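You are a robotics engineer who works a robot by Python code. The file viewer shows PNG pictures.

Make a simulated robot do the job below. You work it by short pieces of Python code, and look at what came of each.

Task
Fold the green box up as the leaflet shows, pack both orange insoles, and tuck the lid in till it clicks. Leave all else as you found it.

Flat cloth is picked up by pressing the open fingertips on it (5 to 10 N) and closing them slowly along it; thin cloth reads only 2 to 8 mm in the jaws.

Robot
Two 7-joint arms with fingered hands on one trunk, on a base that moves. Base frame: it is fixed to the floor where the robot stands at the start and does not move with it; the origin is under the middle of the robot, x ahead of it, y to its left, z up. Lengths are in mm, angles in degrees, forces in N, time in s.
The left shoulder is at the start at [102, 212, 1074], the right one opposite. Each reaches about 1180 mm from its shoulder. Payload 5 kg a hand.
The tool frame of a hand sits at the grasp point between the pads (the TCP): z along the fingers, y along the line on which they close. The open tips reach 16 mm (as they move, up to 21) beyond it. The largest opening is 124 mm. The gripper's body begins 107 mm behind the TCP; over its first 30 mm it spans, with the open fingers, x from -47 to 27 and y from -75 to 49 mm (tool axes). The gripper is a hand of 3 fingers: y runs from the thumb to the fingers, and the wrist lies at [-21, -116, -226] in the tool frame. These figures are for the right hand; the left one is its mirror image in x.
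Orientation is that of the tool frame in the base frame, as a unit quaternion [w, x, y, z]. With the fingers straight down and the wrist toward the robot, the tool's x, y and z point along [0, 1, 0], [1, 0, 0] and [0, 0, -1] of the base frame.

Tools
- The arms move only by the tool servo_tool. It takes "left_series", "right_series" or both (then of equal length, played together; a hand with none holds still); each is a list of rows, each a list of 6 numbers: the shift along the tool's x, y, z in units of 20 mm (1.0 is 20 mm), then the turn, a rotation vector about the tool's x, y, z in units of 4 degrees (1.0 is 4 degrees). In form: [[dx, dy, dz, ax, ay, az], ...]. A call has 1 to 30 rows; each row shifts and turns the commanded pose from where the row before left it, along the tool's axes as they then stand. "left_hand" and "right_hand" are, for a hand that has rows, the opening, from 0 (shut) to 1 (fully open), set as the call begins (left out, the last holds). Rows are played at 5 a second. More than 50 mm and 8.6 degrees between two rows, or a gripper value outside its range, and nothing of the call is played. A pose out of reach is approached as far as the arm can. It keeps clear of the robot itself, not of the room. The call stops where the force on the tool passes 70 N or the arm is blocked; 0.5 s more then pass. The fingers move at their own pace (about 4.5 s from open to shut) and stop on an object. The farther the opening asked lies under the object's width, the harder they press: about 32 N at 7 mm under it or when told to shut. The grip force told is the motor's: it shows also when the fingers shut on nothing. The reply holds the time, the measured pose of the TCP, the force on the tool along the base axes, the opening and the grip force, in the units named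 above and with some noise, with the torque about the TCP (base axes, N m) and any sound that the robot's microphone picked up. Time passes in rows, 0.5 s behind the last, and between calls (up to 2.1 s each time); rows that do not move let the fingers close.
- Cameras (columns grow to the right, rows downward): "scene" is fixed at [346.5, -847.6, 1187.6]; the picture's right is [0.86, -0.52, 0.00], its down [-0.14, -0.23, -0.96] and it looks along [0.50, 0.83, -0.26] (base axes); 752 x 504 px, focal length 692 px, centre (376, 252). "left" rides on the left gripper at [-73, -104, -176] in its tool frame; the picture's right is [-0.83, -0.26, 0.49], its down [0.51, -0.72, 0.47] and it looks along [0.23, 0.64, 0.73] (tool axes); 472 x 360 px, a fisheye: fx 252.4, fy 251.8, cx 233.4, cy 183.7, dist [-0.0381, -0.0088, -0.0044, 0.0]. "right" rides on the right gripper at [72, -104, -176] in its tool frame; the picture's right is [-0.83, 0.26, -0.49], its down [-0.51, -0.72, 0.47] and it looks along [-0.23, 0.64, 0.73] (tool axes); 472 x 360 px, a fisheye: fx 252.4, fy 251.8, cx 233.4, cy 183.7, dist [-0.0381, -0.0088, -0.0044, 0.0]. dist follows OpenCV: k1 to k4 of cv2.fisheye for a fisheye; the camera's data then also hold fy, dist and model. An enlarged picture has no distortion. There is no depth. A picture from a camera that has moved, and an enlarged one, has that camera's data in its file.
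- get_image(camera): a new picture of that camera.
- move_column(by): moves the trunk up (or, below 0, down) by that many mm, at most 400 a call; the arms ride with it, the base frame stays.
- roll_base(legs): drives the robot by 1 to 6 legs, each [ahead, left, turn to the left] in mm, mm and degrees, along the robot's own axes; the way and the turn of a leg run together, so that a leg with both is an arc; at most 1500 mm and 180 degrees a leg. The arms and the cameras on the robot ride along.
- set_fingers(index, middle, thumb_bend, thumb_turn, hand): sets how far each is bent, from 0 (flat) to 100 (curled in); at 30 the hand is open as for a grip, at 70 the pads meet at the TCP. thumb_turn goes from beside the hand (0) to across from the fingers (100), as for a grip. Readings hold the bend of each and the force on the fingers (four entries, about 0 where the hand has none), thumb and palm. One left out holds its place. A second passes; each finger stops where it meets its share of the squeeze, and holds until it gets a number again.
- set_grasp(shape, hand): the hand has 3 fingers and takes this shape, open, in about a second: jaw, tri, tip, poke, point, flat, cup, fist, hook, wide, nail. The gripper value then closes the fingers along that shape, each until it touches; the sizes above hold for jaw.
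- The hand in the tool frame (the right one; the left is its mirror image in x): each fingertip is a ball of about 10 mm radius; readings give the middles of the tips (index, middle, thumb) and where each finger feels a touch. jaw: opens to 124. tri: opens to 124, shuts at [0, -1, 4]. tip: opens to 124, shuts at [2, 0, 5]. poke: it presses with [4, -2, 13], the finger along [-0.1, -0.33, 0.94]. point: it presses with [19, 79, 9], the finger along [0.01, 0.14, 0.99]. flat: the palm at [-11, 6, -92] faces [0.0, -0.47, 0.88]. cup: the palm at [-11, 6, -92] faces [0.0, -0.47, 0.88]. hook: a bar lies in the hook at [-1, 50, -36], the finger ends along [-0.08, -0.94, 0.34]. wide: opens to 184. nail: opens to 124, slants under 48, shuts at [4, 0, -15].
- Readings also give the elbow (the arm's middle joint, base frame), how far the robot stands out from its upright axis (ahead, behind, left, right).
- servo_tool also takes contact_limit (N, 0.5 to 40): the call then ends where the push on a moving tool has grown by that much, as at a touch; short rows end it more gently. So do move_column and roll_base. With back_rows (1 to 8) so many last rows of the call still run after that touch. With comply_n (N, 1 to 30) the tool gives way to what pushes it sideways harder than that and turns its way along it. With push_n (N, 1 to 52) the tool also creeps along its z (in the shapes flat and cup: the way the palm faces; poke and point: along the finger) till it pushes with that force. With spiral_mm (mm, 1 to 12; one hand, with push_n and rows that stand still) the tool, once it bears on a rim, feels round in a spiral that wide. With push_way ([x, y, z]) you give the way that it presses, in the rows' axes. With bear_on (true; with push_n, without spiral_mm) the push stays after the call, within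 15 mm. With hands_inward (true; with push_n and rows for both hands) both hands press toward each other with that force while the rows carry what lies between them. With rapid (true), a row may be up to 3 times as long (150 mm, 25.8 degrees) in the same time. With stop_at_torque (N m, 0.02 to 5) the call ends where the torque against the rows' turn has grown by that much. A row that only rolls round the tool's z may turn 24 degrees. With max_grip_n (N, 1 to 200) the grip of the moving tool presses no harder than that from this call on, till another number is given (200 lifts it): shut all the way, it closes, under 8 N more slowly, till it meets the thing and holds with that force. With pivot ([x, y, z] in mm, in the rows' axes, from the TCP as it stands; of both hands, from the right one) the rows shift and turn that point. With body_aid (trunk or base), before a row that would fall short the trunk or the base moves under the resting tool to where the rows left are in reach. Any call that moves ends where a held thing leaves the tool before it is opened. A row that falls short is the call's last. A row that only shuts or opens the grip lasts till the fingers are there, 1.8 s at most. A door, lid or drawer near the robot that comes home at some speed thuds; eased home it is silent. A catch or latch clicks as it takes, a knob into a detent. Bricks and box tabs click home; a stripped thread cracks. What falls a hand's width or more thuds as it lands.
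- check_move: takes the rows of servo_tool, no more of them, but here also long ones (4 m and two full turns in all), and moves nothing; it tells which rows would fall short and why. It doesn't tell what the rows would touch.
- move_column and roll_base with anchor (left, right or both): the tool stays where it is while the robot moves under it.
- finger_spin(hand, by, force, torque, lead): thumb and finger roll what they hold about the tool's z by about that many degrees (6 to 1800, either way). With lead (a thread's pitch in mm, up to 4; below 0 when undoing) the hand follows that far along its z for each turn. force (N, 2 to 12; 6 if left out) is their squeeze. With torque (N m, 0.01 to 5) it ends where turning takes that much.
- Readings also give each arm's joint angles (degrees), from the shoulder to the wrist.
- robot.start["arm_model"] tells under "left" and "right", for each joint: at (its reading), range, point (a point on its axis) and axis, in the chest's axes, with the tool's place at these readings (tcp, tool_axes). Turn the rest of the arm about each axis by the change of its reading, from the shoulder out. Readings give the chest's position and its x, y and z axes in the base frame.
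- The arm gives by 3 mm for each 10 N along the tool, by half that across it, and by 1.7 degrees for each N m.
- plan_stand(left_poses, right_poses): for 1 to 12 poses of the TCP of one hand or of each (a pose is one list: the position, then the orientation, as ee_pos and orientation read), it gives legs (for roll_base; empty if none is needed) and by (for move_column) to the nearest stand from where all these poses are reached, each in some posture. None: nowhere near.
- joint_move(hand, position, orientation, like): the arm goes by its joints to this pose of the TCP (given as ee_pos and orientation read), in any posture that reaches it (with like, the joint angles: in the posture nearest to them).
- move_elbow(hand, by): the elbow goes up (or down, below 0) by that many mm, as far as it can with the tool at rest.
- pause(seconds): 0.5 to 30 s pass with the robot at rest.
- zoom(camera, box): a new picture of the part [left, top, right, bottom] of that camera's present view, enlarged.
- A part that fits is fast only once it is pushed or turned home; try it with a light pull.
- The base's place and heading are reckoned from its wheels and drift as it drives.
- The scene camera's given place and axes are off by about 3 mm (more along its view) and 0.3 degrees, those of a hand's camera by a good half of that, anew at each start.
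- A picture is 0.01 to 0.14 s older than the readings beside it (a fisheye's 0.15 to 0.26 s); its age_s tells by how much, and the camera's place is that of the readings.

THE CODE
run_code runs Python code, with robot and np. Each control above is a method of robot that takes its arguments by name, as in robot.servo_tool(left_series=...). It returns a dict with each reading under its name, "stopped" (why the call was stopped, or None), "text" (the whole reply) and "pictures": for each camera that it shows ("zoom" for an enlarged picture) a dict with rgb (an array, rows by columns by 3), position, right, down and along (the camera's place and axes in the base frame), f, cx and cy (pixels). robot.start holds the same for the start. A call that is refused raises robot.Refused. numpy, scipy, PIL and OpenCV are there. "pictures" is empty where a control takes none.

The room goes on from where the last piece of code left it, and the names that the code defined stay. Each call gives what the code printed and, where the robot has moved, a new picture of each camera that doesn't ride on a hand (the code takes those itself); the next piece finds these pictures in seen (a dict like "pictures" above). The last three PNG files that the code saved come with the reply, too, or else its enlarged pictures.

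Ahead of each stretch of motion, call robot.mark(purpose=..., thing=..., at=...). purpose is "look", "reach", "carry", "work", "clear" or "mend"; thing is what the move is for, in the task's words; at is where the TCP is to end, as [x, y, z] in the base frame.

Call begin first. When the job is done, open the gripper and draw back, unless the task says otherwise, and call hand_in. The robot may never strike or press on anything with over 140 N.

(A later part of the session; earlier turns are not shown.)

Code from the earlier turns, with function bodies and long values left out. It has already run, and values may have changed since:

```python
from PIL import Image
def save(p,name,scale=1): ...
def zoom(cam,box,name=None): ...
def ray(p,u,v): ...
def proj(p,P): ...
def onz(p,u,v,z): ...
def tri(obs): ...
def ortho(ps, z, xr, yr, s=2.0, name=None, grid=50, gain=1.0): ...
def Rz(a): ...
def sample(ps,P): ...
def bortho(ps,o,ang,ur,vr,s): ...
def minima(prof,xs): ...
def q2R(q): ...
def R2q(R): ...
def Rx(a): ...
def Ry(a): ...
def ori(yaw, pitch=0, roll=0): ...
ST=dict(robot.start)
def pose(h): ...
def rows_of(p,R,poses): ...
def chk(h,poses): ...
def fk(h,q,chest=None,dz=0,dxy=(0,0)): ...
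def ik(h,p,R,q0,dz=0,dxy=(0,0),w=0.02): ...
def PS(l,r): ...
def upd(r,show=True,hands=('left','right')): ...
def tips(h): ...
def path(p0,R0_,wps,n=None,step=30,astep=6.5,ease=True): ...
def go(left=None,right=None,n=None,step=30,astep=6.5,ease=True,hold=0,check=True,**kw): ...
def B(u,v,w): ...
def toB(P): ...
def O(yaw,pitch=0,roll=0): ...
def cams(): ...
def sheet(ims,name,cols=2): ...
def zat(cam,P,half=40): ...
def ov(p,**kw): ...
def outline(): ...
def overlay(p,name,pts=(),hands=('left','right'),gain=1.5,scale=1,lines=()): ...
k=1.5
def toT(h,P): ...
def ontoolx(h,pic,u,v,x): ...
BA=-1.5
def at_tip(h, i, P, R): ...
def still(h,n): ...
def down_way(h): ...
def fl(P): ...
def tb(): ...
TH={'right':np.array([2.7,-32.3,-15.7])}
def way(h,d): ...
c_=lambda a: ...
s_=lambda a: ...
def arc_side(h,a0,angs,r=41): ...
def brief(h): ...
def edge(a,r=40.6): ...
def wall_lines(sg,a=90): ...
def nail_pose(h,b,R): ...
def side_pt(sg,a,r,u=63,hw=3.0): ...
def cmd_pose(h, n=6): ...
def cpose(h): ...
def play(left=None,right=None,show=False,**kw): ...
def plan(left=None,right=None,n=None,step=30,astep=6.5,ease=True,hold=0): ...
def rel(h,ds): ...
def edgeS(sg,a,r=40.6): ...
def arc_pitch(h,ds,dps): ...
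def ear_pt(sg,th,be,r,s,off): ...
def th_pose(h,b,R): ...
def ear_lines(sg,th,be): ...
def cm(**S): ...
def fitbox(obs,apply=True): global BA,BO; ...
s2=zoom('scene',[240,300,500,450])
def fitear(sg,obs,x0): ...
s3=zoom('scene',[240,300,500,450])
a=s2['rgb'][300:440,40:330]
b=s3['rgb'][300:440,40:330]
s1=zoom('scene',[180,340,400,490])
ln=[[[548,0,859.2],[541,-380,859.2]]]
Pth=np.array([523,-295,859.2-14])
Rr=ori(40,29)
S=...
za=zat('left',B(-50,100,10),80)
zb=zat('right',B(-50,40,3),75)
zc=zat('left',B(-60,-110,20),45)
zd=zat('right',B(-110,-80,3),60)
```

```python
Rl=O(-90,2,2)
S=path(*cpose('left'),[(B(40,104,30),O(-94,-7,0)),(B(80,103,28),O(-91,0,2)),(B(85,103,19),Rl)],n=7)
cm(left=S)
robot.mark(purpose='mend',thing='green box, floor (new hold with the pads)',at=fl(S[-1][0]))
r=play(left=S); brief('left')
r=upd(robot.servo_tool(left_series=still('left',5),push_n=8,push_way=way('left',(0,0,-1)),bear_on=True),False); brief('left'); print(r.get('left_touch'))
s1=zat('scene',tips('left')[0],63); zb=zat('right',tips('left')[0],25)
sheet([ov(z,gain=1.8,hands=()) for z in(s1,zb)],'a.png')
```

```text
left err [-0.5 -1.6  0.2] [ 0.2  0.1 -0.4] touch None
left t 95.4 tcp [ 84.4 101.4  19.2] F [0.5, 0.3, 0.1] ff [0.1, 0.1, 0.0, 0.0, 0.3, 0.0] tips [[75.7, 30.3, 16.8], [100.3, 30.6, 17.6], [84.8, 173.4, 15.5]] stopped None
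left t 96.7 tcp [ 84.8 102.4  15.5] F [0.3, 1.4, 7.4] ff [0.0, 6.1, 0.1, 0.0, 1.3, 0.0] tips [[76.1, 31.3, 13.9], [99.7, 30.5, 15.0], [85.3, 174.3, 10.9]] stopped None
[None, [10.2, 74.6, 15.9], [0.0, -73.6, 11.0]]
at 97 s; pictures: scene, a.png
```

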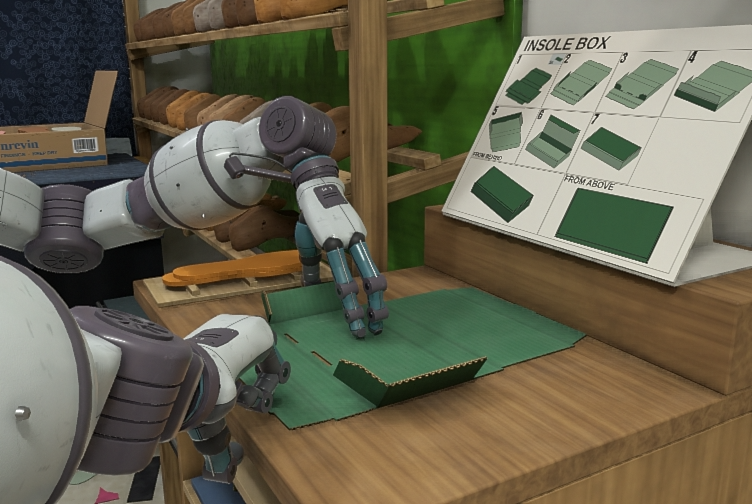

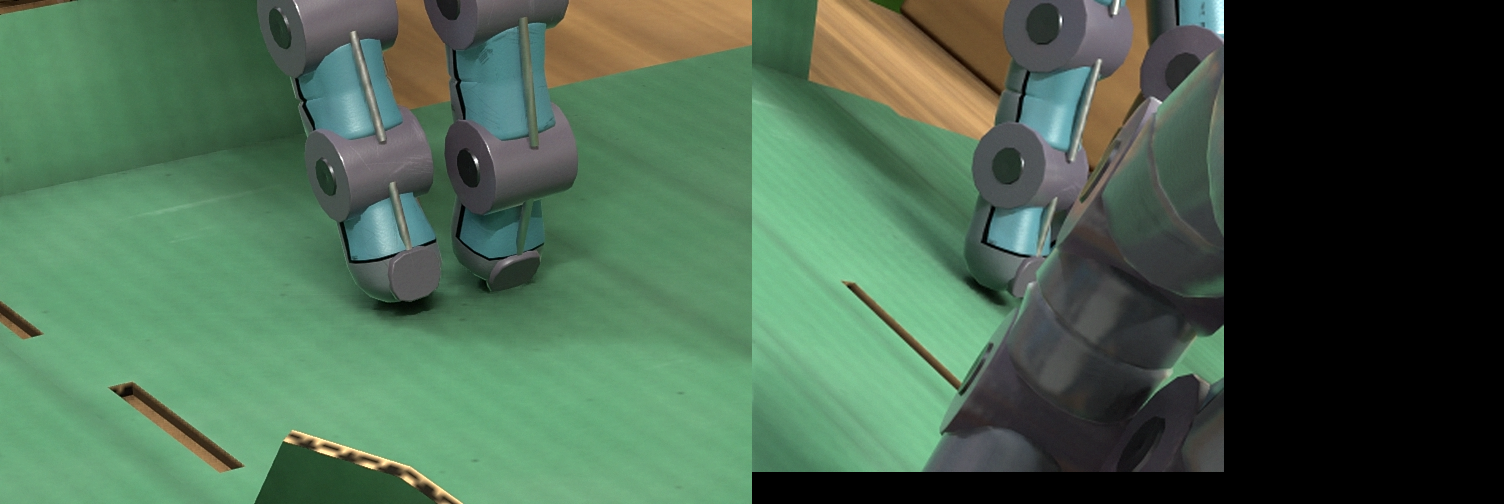

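```python
IL=np.array([-9.7,71.6,4.0])
p,R=cpose('left'); i0=p+R@IL
S=[(i0+[0,0,dz]-R1@IL,R1) for dz,R1 in((0,O(-90,0.5,4)),(-0.7,O(-90,-2,6.5)),(-1.2,O(-90,-4,9)))]
robot.mark(purpose='work',thing='green box, slide its front flap over the table edge',at=fl(pose('left')[0]-[53,0,0]))
r=play(left=S,push_n=8,push_way=way('left',(0,0,-1))); brief('left')
ff=ST['left_finger forces']
if ff[0]>2*ff[1]:
    S=rel('left',[(-d,0,0) for d in(4,12,22,32,42,49,53)])
    cm(left=S)
    r=play(left=S,push_n=9,push_way=way('left',(0,0,-1)),bear_on=True); brief('left'); brief('right')
za=zat('left',B(-70,100,10),80); zb=zat('right',B(-70,40,3),75); zc=zat('left',B(-60,-110,20),45); zd=zat('right',B(-130,-80,3),60)
sheet([ov(z,gain=1.8,scale=1.5) for z in(za,zb,zc,zd)],'b.png')
```

```text
left err [-2.2  1.   2.6] [-1.4 -0.3 -0.1] touch [[-9.3, 71.1, 11.7], [9.9, 76.3, 14.8], None]
left t 99.9 tcp [ 81.1 100.5  22. ] F [-1.7, -1.2, 7.9] ff [0.8, 8.2, 0.1, 0.0, 0.0, 0.0] tips [[74.2, 29.8, 13.2], [96.7, 28.7, 17.4], [80.9, 172.1, 22.5]] stopped None
at 100 s; pictures: scene, b.png
```

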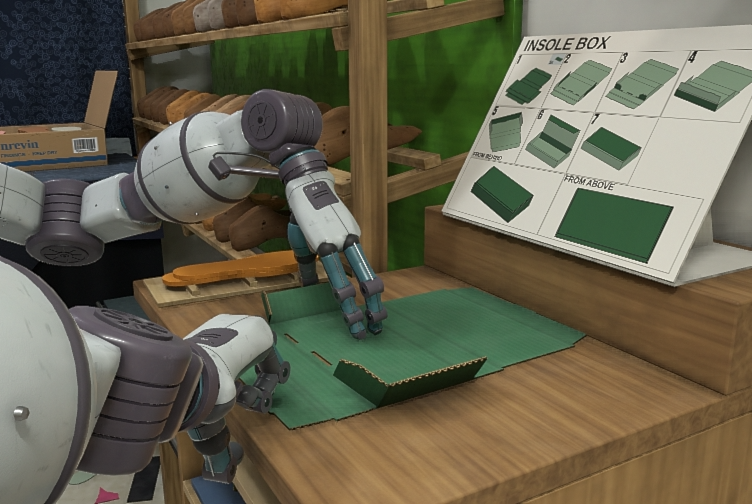

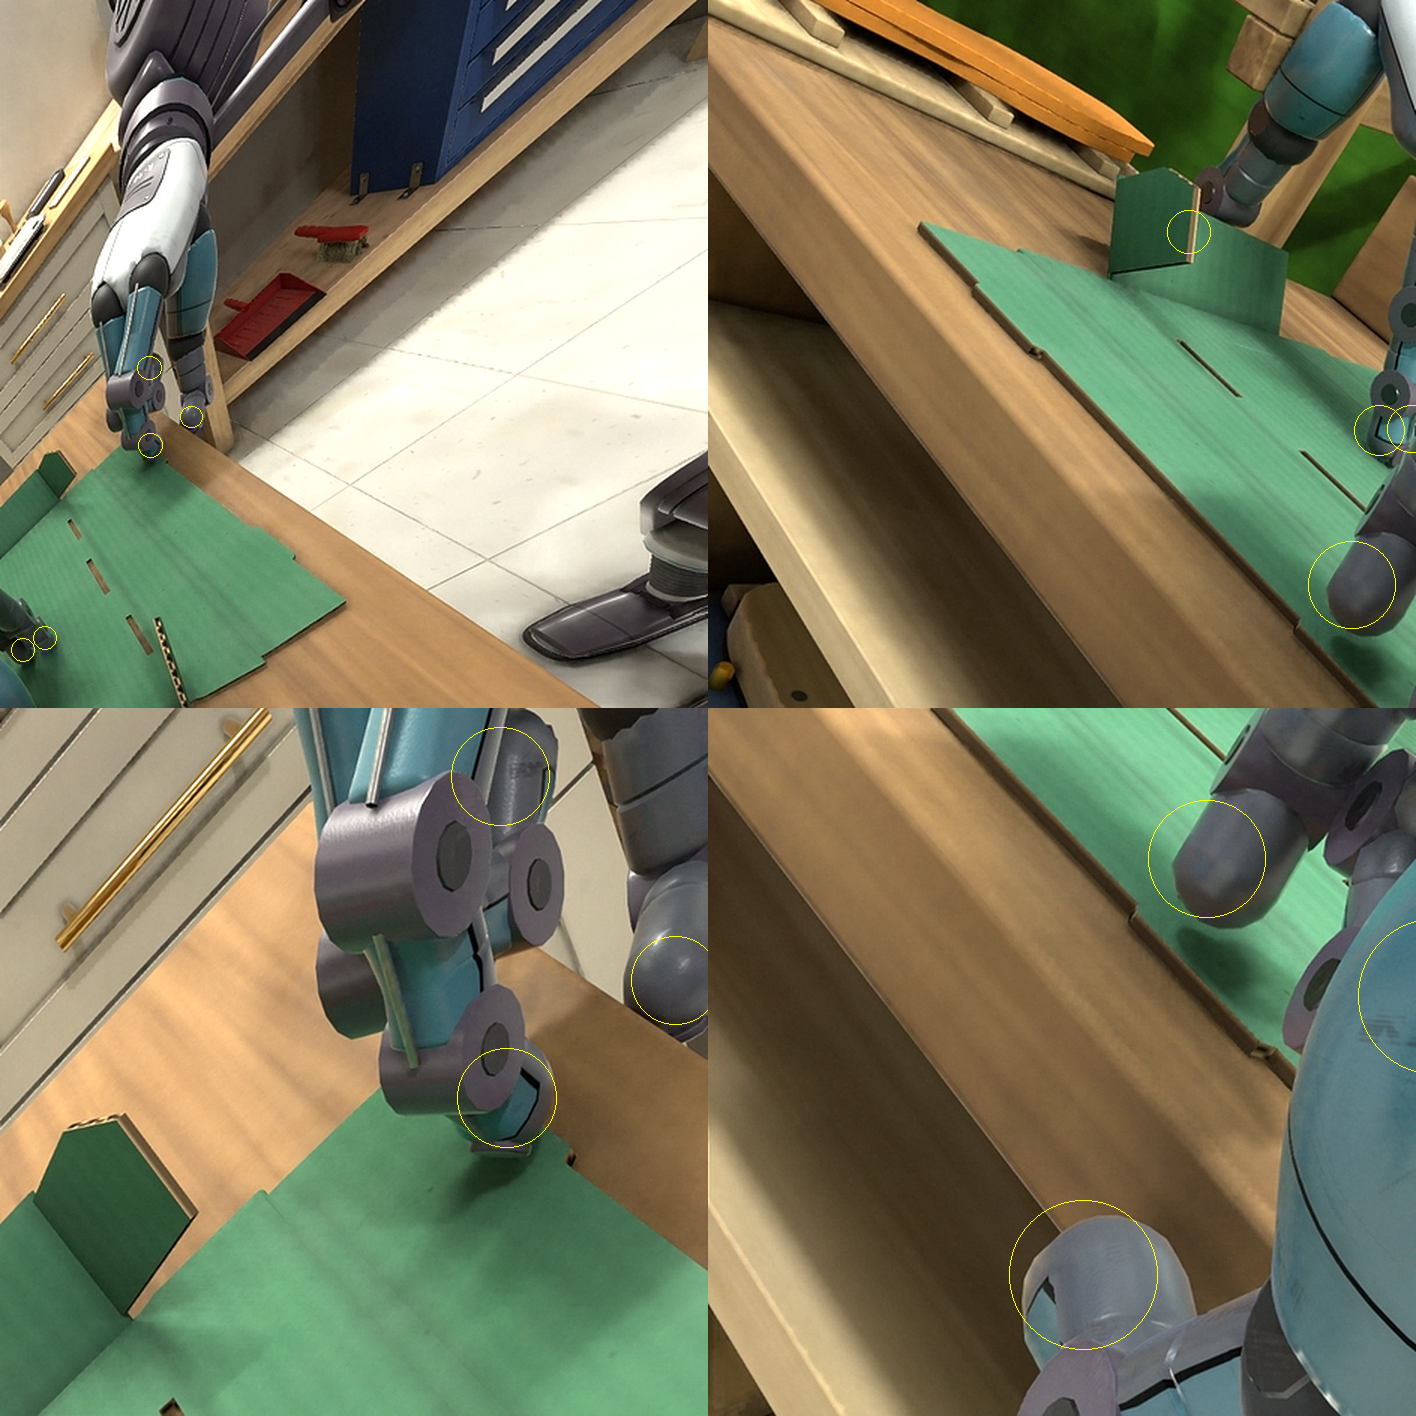

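```python
r=upd(robot.set_fingers(middle=14,hand='left'),False); brief('left'); print(r.get('left_touch'),ST['left_bend'])
ff=ST['left_finger forces']
if ff[0]>2*ff[1] and ff[0]>2:
    p,R=cpose('left'); i0=p+R@IL
    S=[(i0+Rz(BA)@np.array([-d,0,0])-R1@IL,R1) for d,R1 in[(d,O(-90,-4,9*(1-d/53)-1*d/53)) for d in(1,5,13,23,33,43,50,53)]]
    cm(left=S)
    r=play(left=S,push_n=8,push_way=way('left',(0,0,-1)),bear_on=True); brief('left'); brief('right')
za=zat('left',B(-70,100,10),60); zb=zat('right',B(-70,40,3),75); zc=zat('left',B(-60,-110,20),45); zd=zat('right',B(-130,-80,3),60)
sheet([ov(z,gain=1.8,scale=1.5) for z in(za,zb,zc,zd)],'b.png')
```

```text
left t 103.1 tcp [ 81.1 100.2  19.9] F [-1.2, 1.8, 9.3] ff [8.5, 0.1, 0.1, 0.0, 0.1, 0.1] tips [[74.3, 29.5, 10.8], [96.9, -3.3, 21.2], [80.5, 172.6, 20.9]] stopped None
[[-12.2, 74.7, 11.5], None, None] [31.0, 15.0, 25.0, 97.0]
left err [1.6 0.2 3.9] [-1.  -0.   0.3] touch [[-7.1, 70.8, 11.6], None, None]
left t 105.1 tcp [ 33.4 101.5  18.8] F [1.8, -0.2, 4.7] ff [4.8, 0.1, 0.0, 0.1, 0.0, 0.0] tips [[26.7, 30.9, 10.6], [49.4, -2.0, 17.1], [32.9, 173.4, 21.3]] stopped None
right t 105.1 tcp [-105.9  -83.9   -6.4] F [-0.2, 0.3, -0.8] ff [0.0, 0.0, 0.0, 0.1, 0.0, 0.0] tips [[-84.5, -63.7, 18.5], [-120.8, -114.1, 41.4], [-136.4, -105.7, -16.5]] stopped None
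at 105 s; pictures: scene, b.png
```

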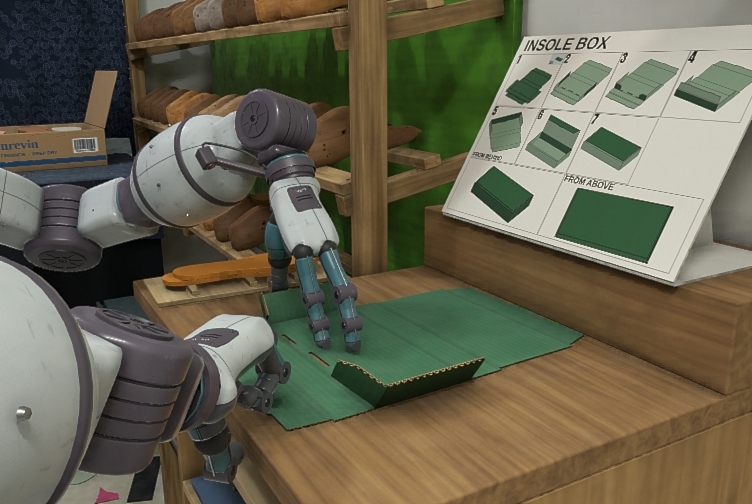

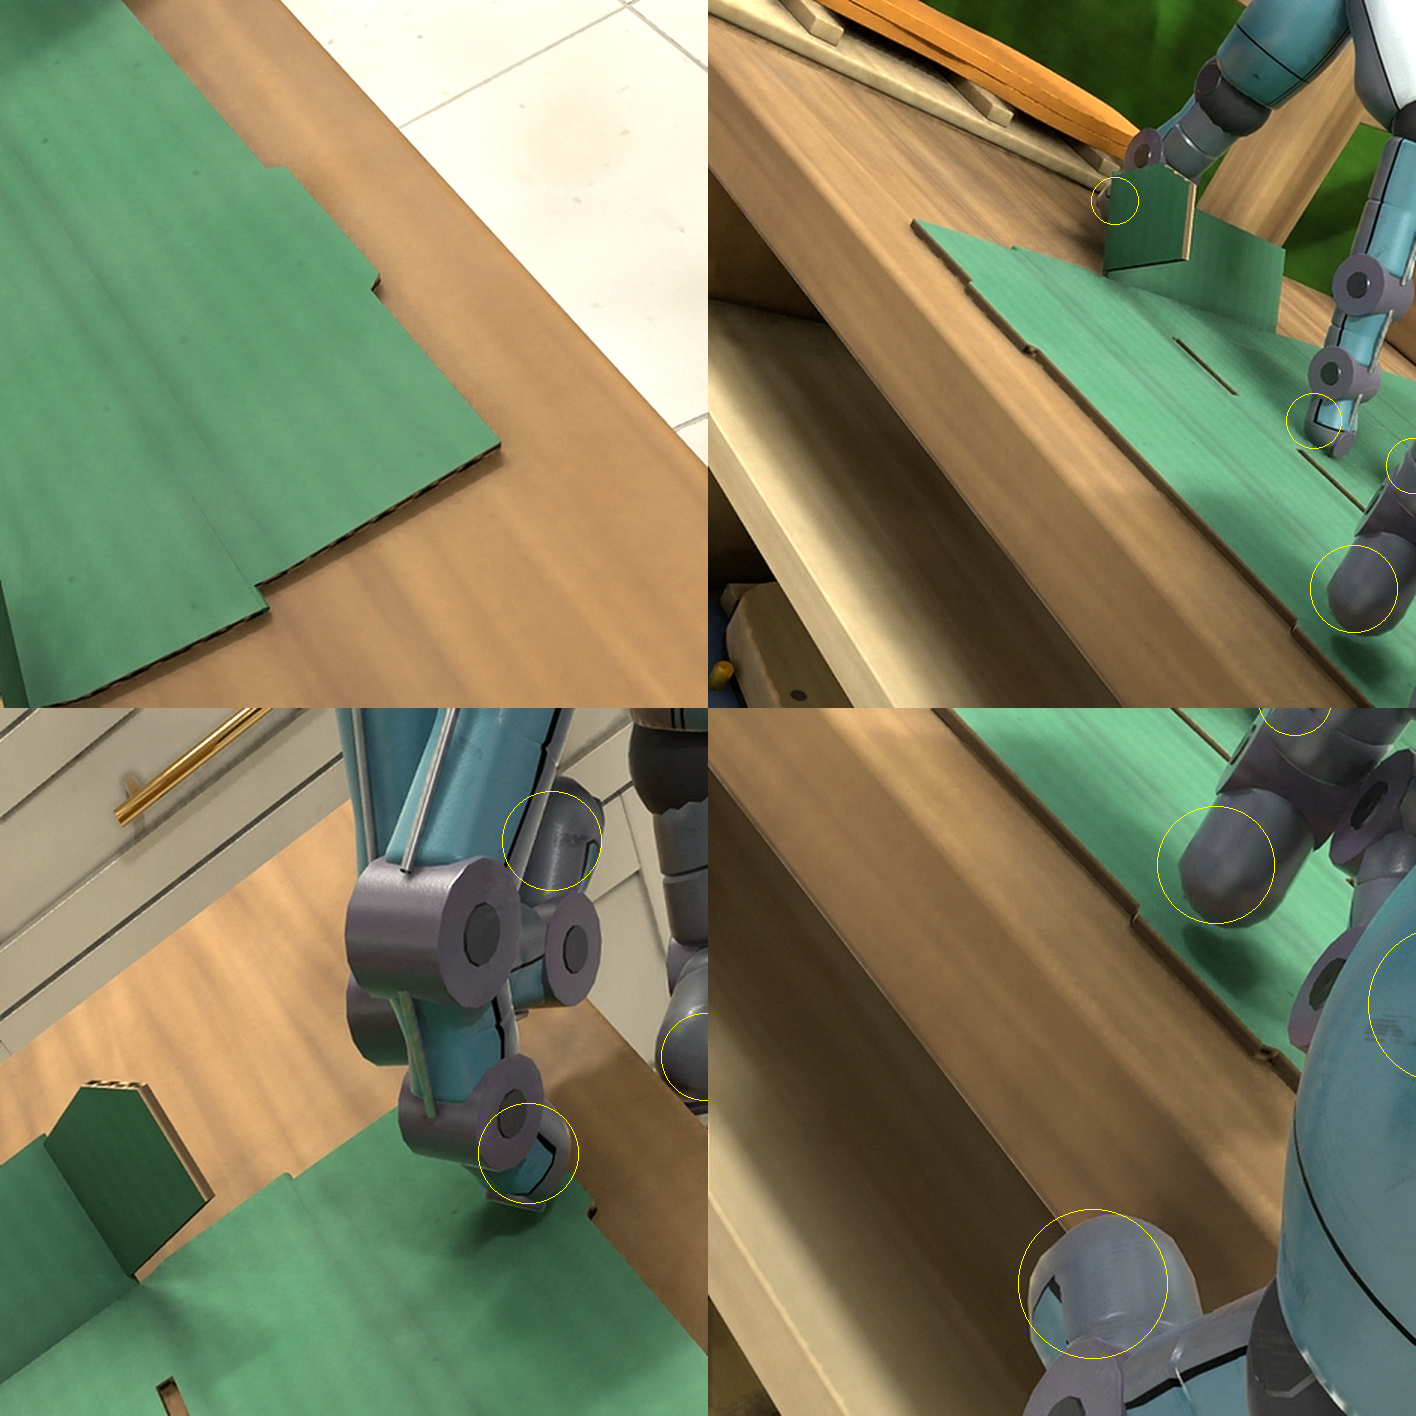

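```python
def corner_px():
    z=zoom('scene',[400,330,530,416]); return z
c0=corner_px()
robot.mark(purpose='mend',thing='green box, slide its front flap over the table edge',at=fl(pose('left')[0]-[50,0,4]))
r=upd(robot.set_fingers(index=14,hand='left'),False); brief('left'); print(r.get('left_touch'),ST['left_bend'])
p,R=cpose('left'); IL2=np.array(ST['left_fingertips'][1]); i0=p+R@IL2
S=[(i0+Rz(BA)@np.array([-d,0,dz])-R1@IL2,R1) for d,dz,R1 in[(0,-1,O(-90,-5,-1)),(0,-2.5,O(-90,-6,-1)),(0,-3.5,O(-90,-6,-1)),(0,-4,O(-90,-6,-1)),(2,-4,O(-90,-6,-1)),(7,-4,O(-90,-6,-1)),(13,-4,O(-90,-6,-1))]]
r=play(left=S,push_n=6,push_way=way('left',(0,0,-1))); brief('left')
c1=corner_px(); s1=zat('scene',tips('left')[0],63)
sheet([ov(z,gain=1.8,hands=(),lines=[wall_lines(-1,54.5)]) for z in(c0,c1,s1)],'a.png')
```

```text
left t 106.3 tcp [ 31.9 100.2  16.9] F [0.5, 0.1, -0.1] ff [0.0, 0.4, 0.0, 0.0, 0.0, 0.0] tips [[27.2, 12.5, 14.4], [47.7, -3.3, 14.0], [31.5, 172.1, 20.2]] stopped None
[None, [14.8, 104.9, 4.8], None] [21.0, 15.0, 33.0, 98.0]
left err [ 1.  -0.7  1.1] [-0.9 -0.5  0.5] touch [None, [15.7, 109.6, 3.4], None]
left t 108.2 tcp [ 20.2 100.2  17.9] F [2.5, -1.2, 6.7] ff [0.0, 6.9, 0.0, 0.0, 0.0, 0.1] tips [[11.3, 1.9, 19.6], [35.6, -5.1, 12.4], [19.5, 171.9, 22.9]] stopped None
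at 108 s; pictures: scene, a.png
```

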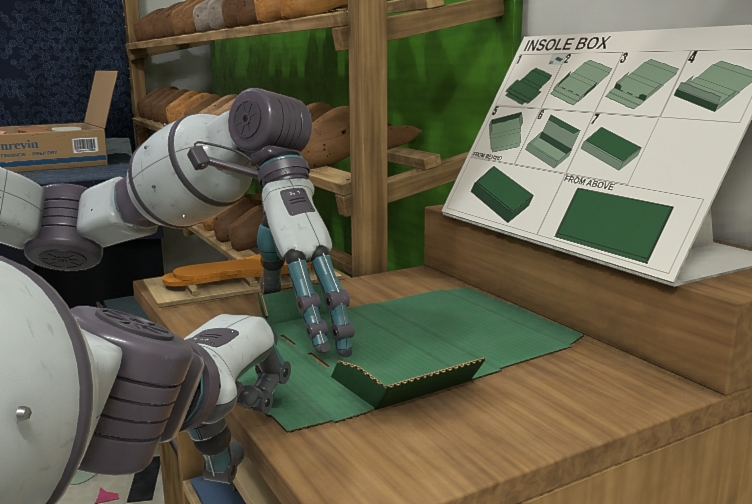

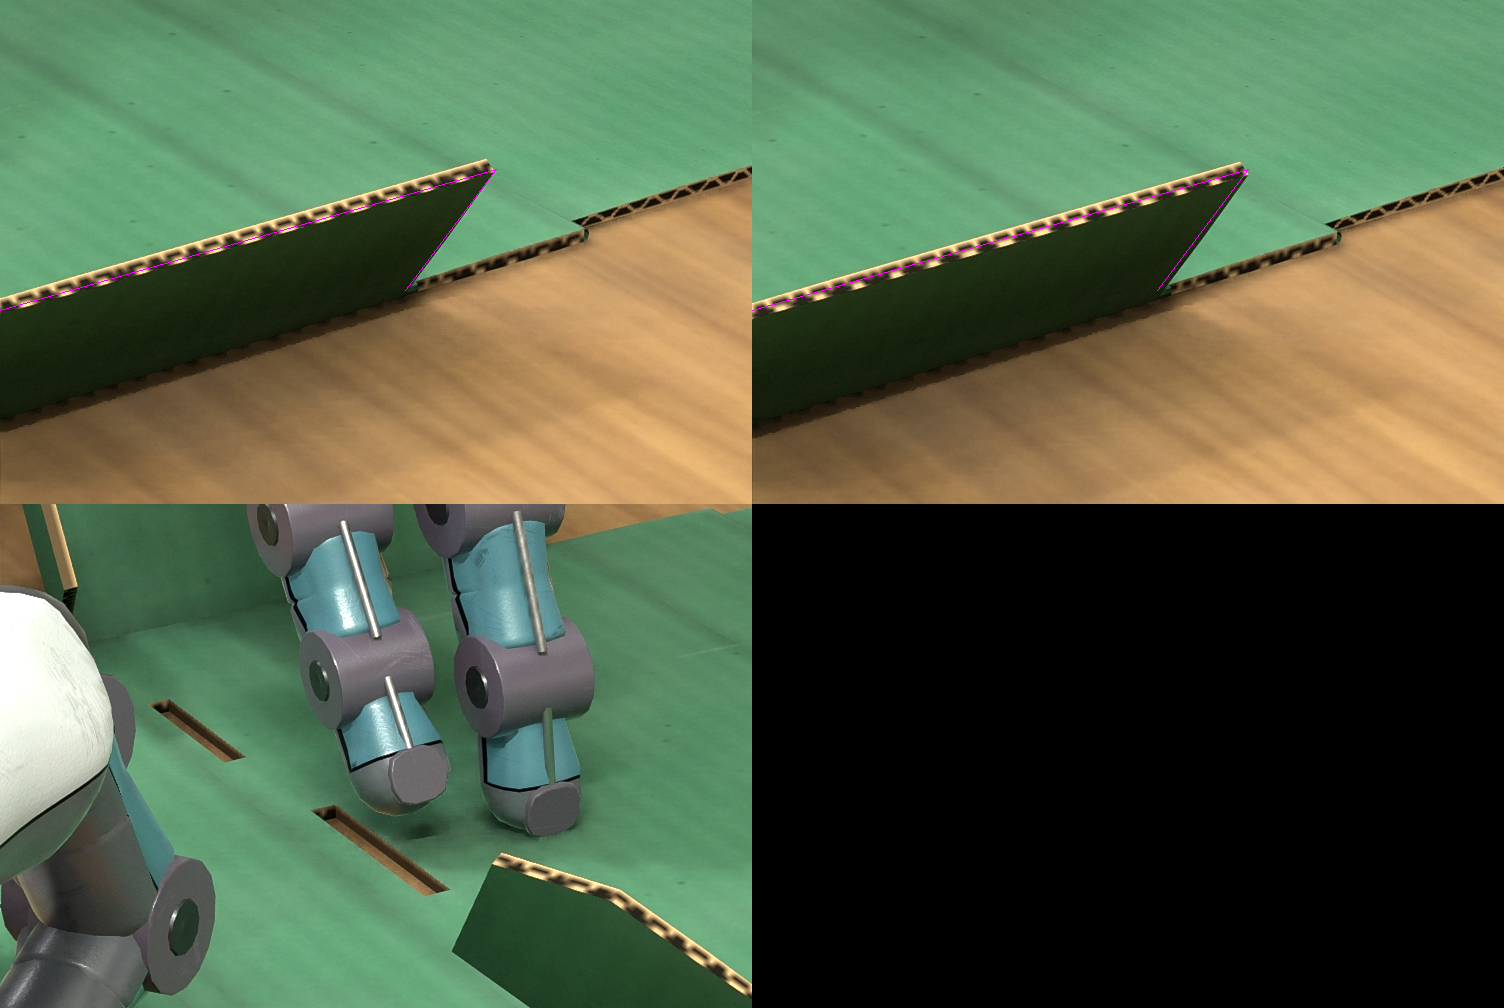

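```python
r=upd(robot.set_fingers(middle=0,hand='left'),False); brief('left'); print(r.get('left_touch'),ST['left_bend'])
t=toB(tips('left')[0]); dz=min(0,11.5-t[2]); du=10-t[0]
S=rel('left',[(du,0,dz*0.5),(du,0,dz),(du,0,dz-1),(du,0,dz-1.5),(du-2,0,dz-1.5),(du-7,0,dz-1.5),(du-13,0,dz-1.5)])
r=play(left=S,push_n=5,push_way=way('left',(0,0,-1))); brief('left')
c2=corner_px(); s1=zat('scene',tips('left')[0],63)
sheet([ov(z,gain=1.8,hands=(),lines=[wall_lines(-1,54.5)]) for z in(c2,s1)],'a.png')
```

```text
left t 109.2 tcp [ 19.8 101.1  14.8] F [-0.2, 1.1, -0.2] ff [0.0, 0.0, 0.0, 0.0, 0.4, 0.0] tips [[8.4, 2.0, 15.7], [33.4, -31.9, 24.6], [21.0, 174.3, 20.9]] stopped None
[None, None, [-0.5, -52.9, -16.5]] [14.0, 0.0, 31.0, 99.0]
left err [ 0.5 -0.1  1.4] [-0.7 -0.   0.5] touch [[-13.9, 100.2, -4.5], None, [-1.3, -51.0, -23.4]]
left t 111.1 tcp [  7.9 100.6   9.4] F [1.6, -0.4, 3.7] ff [3.6, 0.1, 0.0, 0.0, 0.5, 0.1] tips [[-6.2, 0.2, 11.6], [22.8, -31.5, 19.3], [8.5, 174.0, 14.7]] stopped None
at 111 s; pictures: scene, a.png
```

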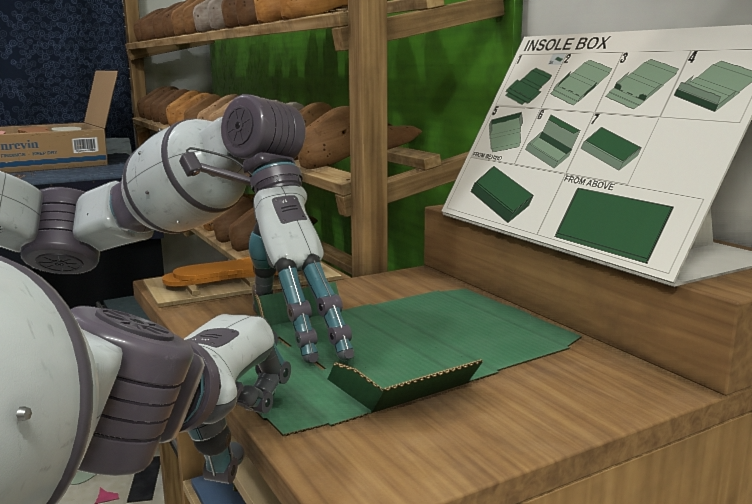

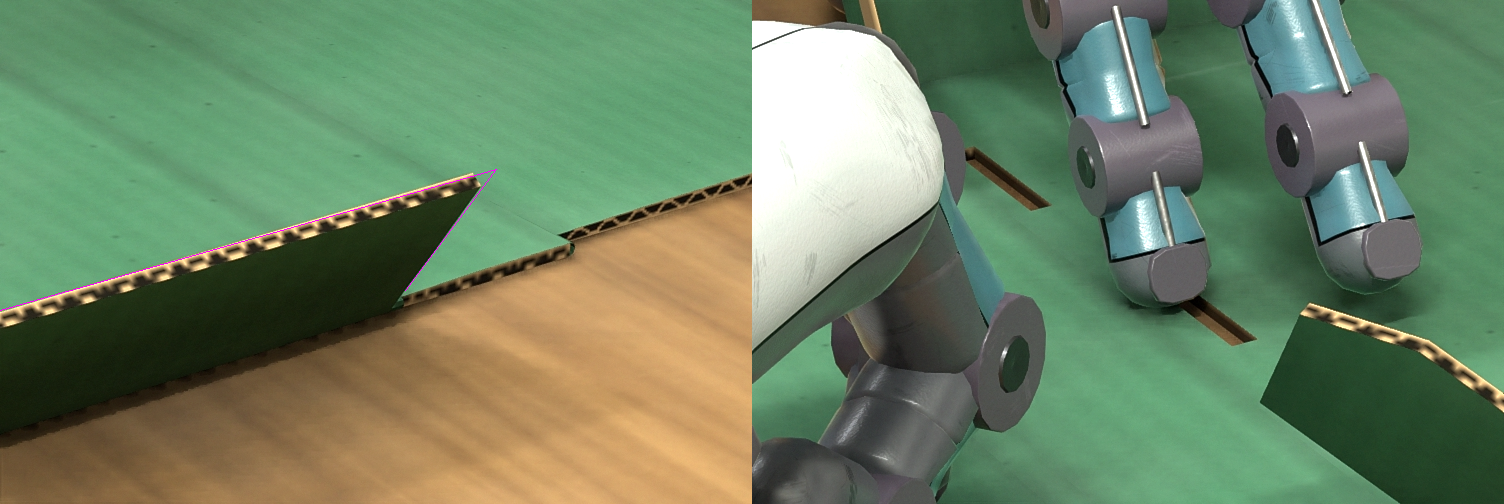

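```python
S=rel('left',[(-d,d*0.04,0) for d in(3,10,19,28,36,42,45)])
cm(left=S)
robot.mark(purpose='work',thing='green box, slide its front flap over the table edge',at=fl(S[-1][0]))
r=play(left=S,push_n=5,push_way=way('left',(0,0,-1))); brief('left'); brief('right')
za=zat('left',B(-90,100,10),70); zb=zat('right',B(-90,40,3),75); zc=zat('left',B(-80,-110,20),45); zd=zat('right',B(-130,-80,3),60)
sheet([ov(z,gain=1.8,scale=1.5) for z in(za,zb,zc,zd)],'b.png')
```

```text
left err [27.  -3.1  1.8] [-0.6  0.1  0. ] touch None
>> stopped in row 5 (left hand): the held thing left the tool; the commanded pose is now the measured one
left t 112.5 tcp [-10.6  99.2   9.8] F [0.8, 1.3, -0.6] ff [0.1, 0.0, 0.0, 0.0, 0.1, 0.0] tips [[-31.4, -3.7, 14.3], [4.3, -32.8, 21.0], [-10.0, 172.6, 14.3]] stopped stopped in row 5 (left hand): the held thing left the tool; the commanded pose is now the measured one
right t 112.5 tcp [-104.6  -83.8   -6.8] F [0.2, -0.2, 0.3] ff [0.0, 0.1, 0.1, 0.0, 0.0, 0.1] tips [[-83.3, -63.6, 18.2], [-119.5, -114.1, 41.0], [-135.0, -105.7, -16.9]] stopped stopped in row 5 (left hand): the held thing left the tool; the commanded pose is now the measured one
at 112 s; pictures: scene, b.png
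```

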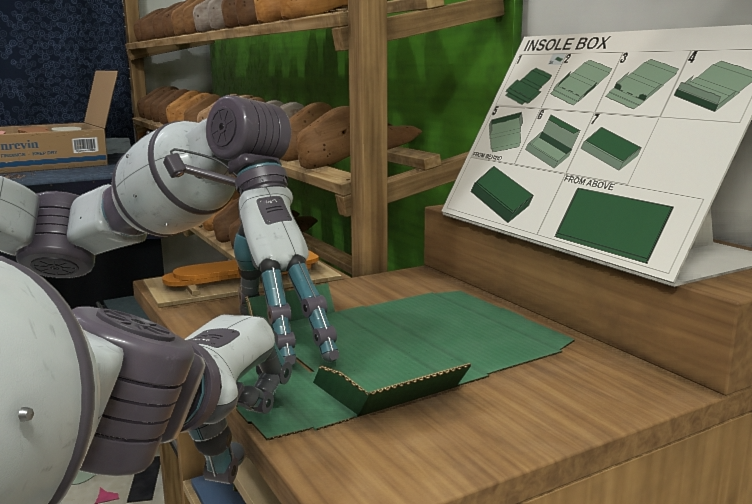

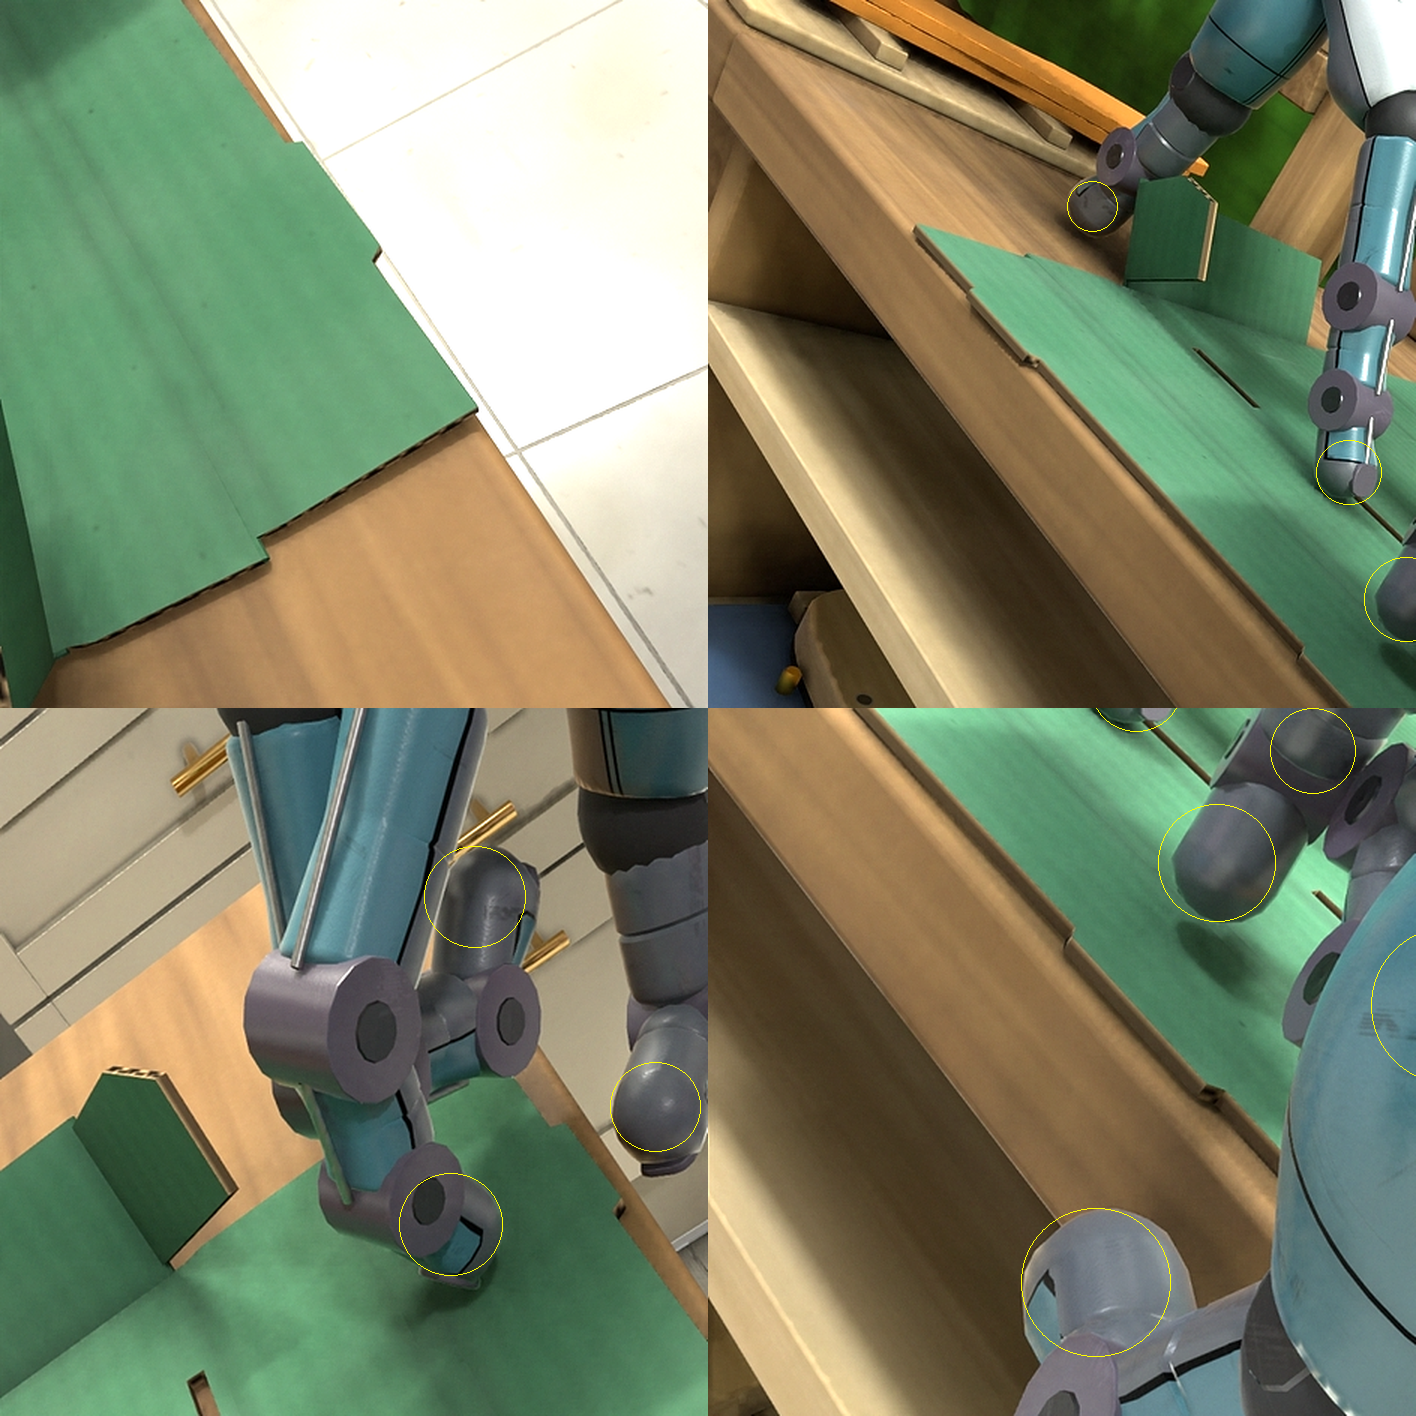

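```python
fitbox([(za,478/k,408/k,(-87,126.5,3)),(za,269/k,556/k,(-40.5,132.5,3)),(zb,318/k,254/k,(-40.5,132.5,3)),(zb,210/k,226/k,(-87,126.5,3.5)),(zb,519/k,378/k,(7.6,72.5,3)),(zc,621/k,495/k,(-90,-56,3)),(zd,516/k,386/k,(-87,-90.5,3.5))]); tb()
```

```text
fit [ 634.76 -193.68    0.98] [0.7 2.4 0.4 1.9 1.2 1.2 1.2]
left tips(box) [[-7.9, 0.9, 14.3], [27.7, -28.4, 21.0], [14.2, 177.1, 14.3]]
right tips(box) [[-60.0, -58.8, 18.2], [-96.5, -109.2, 41.0], [-111.9, -100.6, -16.9]]
at 112 s; pictures: none, as the robot has not moved
```

```python
S=rel('left',[(0,0,-2),(0,0,-3)]+[(-d,d*0.12,-3) for d in(3,9,17,25,31,34)])
cm(left=S)
robot.mark(purpose='work',thing='green box, slide its front flap over the table edge',at=fl(S[-1][0]))
r=play(left=S,push_n=4.5,push_way=way('left',(0,0,-1))); brief('left'); brief('right')
za=zat('left',B(-70,100,10),70); zb=zat('right',B(-70,40,3),75); zc=zat('left',B(-60,-110,20),45); zd=zat('right',B(-105,-80,3),60)
sheet([ov(z,gain=1.8,scale=1.5) for z in(za,zb,zc,zd)],'b.png')
```

```text
left err [-0.3 -0.2 -1.4] [-0.1 -0.2 -0.4] touch [[-11.3, 101.8, -4.3], None, None]
left t 114.6 tcp [-21.5 108.9   6.2] F [-0.5, -1.1, 3.4] ff [4.2, 0.1, 0.0, 0.1, 0.1, 0.1] tips [[-33.4, 7.5, 10.6], [-7.5, -23.5, 18.3], [-20.2, 182.2, 10.6]] stopped None
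right t 114.6 tcp [-83.  -78.   -6.4] F [-0.5, -0.2, 0.4] ff [0.1, 0.0, 0.1, 0.0, 0.0, 0.0] tips [[-61.5, -57.9, 18.6], [-97.9, -108.2, 41.4], [-113.4, -99.7, -16.5]] stopped None
at 115 s; pictures: scene, b.png
```

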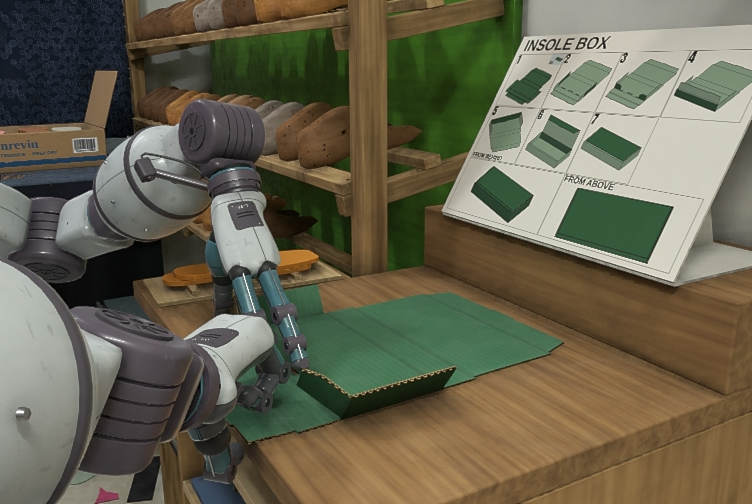

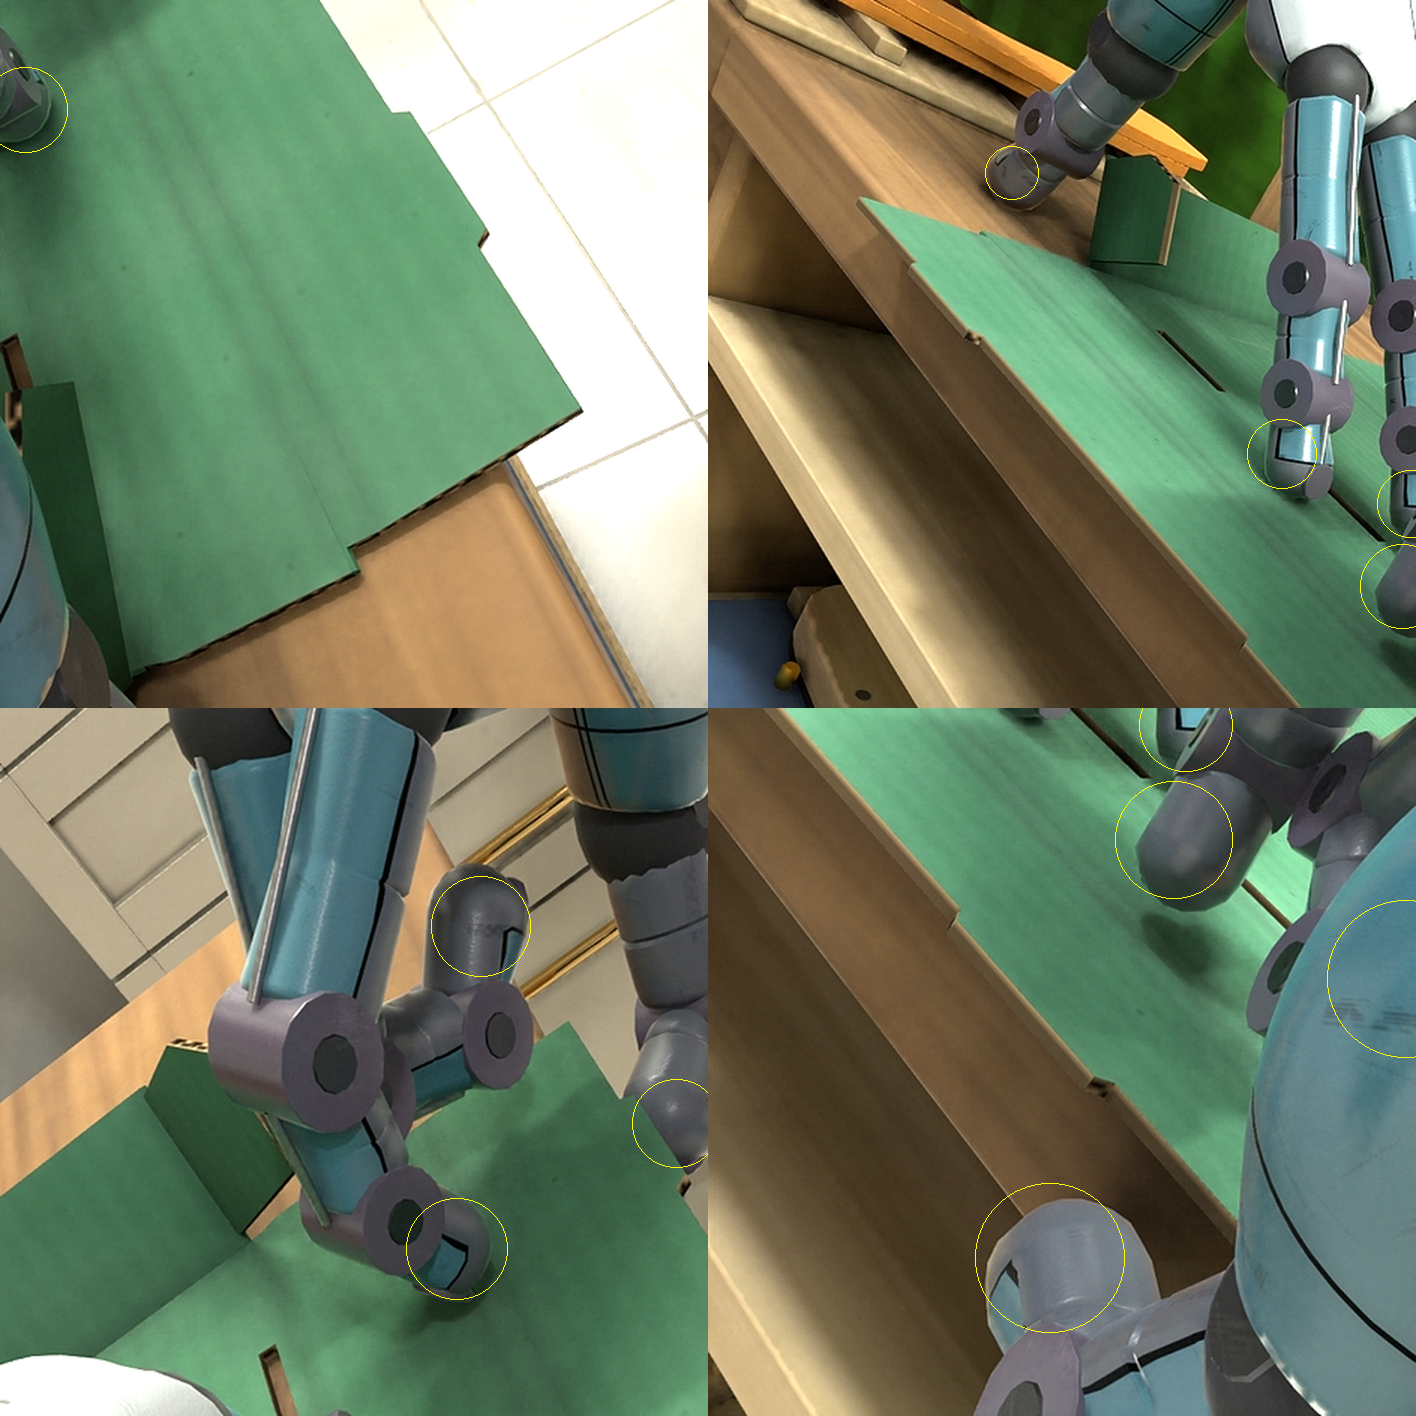

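```python
fitbox([(za,582/k,409/k,(-87,126.5,3.5)),(za,360/k,569/k,(-40.5,132.5,3)),(zb,274/k,231/k,(-40.5,132.5,3)),(zb,153/k,197/k,(-87,126.5,3.5)),(zb,483/k,361/k,(7.6,72.5,3)),(zc,569/k,313/k,(-87,-126.5,3.5)),(zd,405/k,371/k,(-87,-90.5,3.5))]); tb(); print(tips('right'), B(-87,-110,0))
```

```text
fit [ 6.1815e+02 -1.9177e+02  5.9000e-01] [1.1 2.  1.3 1.5 0.9 1.2 0.6]
left tips(box) [[-16.9, 5.2, 10.6], [9.3, -25.7, 18.3], [-4.8, 180.0, 10.6]]
right tips(box) [[-44.6, -60.4, 18.6], [-80.6, -111.0, 41.4], [-96.2, -102.5, -16.5]]
[[ 574.22023281 -252.59809045  877.77073228]
 [ 538.6656436  -303.56514513  900.59397753]
 [ 523.04852956 -295.30761384  842.68906473]] [ 532.2850247  -302.66497432  859.2       ]
at 115 s; pictures: none, as the robot has not moved
```

```python
robot.mark(purpose='reach',thing='green box, floor (to hold it down)',at=fl(B(85,102,31)))
S=path(*cpose('left'),[(B(-10,108,30),O(-90,-7)),(B(70,104,39),O(-90,-8)),(B(85,102,31),O(-90,-8))],n=10)
cm(left=S); r=play(left=S,left_hand=1.0); brief('left'); print(ST['left_bend'])
robot.mark(purpose='work',thing='green box, hold its floor down',at=fl(B(85,102,26)))
r=upd(robot.servo_tool(left_series=still('left',6),push_n=24,push_way=way('left',(0,0,-1)),bear_on=True),False); brief('left'); brief('right')
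def flap_pt(ph,r,v,off=12.5): return (-r*c_(ph)-off*s_(ph),v,1.5+r*s_(ph)-off*c_(ph))
seq=[((-94,-103,-11),40,29),((-93,-103,-4),40,28),((-92,-103,4),39,27),(flap_pt(16,89,-104),38,26),(flap_pt(23,86,-105),36,24),(flap_pt(30,83.5,-106),33,21),(flap_pt(37,81.5,-107),29,18)]
S=[th_pose('right',b,O(y,pt)) for b,y,pt in seq]
cm(right=S)
robot.mark(purpose='work',thing='green box, front wall',at=fl(S[-1][0]))
r=play(right=S); brief('right'); brief('left')
s1=zoom('scene',[200,270,470,450]); overlay(s1,'a.png',scale=1.5,gain=1.8,hands=())
za=zat('left',B(-20,100,20),70); zc=zat('left',B(-40,-110,30),45)
sheet([ov(z,gain=1.8,scale=1.5) for z in(za,zc)],'b.png')
```

```text
left err [ 0.1 -1.1 -0.5] [ 0.1  0.3 -0.2] touch [None, None, [2.2, -77.4, 11.1]]
left t 117.1 tcp [ 85.1 100.9  30.5] F [0.9, -0.2, -0.2] ff [0.0, 0.1, 0.1, 0.1, 0.7, 0.0] tips [[76.2, 33.5, 17.6], [100.2, 30.0, 15.0], [86.7, 171.3, 38.7]] stopped None
[31.0, 30.0, 34.0, 97.0]
left t 118.8 tcp [ 84.9 102.7  27.1] F [-0.8, 4.4, 24.6] ff [0.1, 21.7, 0.0, 0.0, 4.4, 0.0] tips [[75.7, 34.9, 17.0], [99.5, 31.4, 15.6], [85.7, 177.2, 33.6]] stopped None
right t 118.8 tcp [-68.  -80.   -6.4] F [-0.1, -0.7, -0.2] ff [0.0, 0.0, 0.0, 0.0, 0.1, 0.0] tips [[-46.7, -59.7, 18.5], [-82.8, -110.2, 41.5], [-98.2, -102.0, -16.5]] stopped None
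right err [ 1.   0.2 -1.3] [ 0.1  0.2 -0.2] touch None
right t 120.8 tcp [-37.4 -89.1  40.4] F [-0.2, -0.2, -0.1] ff [0.0, 0.1, 0.0, 0.1, 0.0, 0.1] tips [[-8.9, -71.1, 59.1], [-49.0, -111.1, 93.3], [-73.8, -105.9, 38.0]] stopped None
left t 120.8 tcp [ 85.4 102.1  26.1] F [-0.2, 8.3, 25.0] ff [0.0, 19.3, 0.0, 0.1, 8.0, 0.0] tips [[75.9, 34.3, 15.6], [101.3, 30.0, 14.0], [86.0, 175.2, 31.5]] stopped None
at 121 s; pictures: scene, a.png, b.png
```

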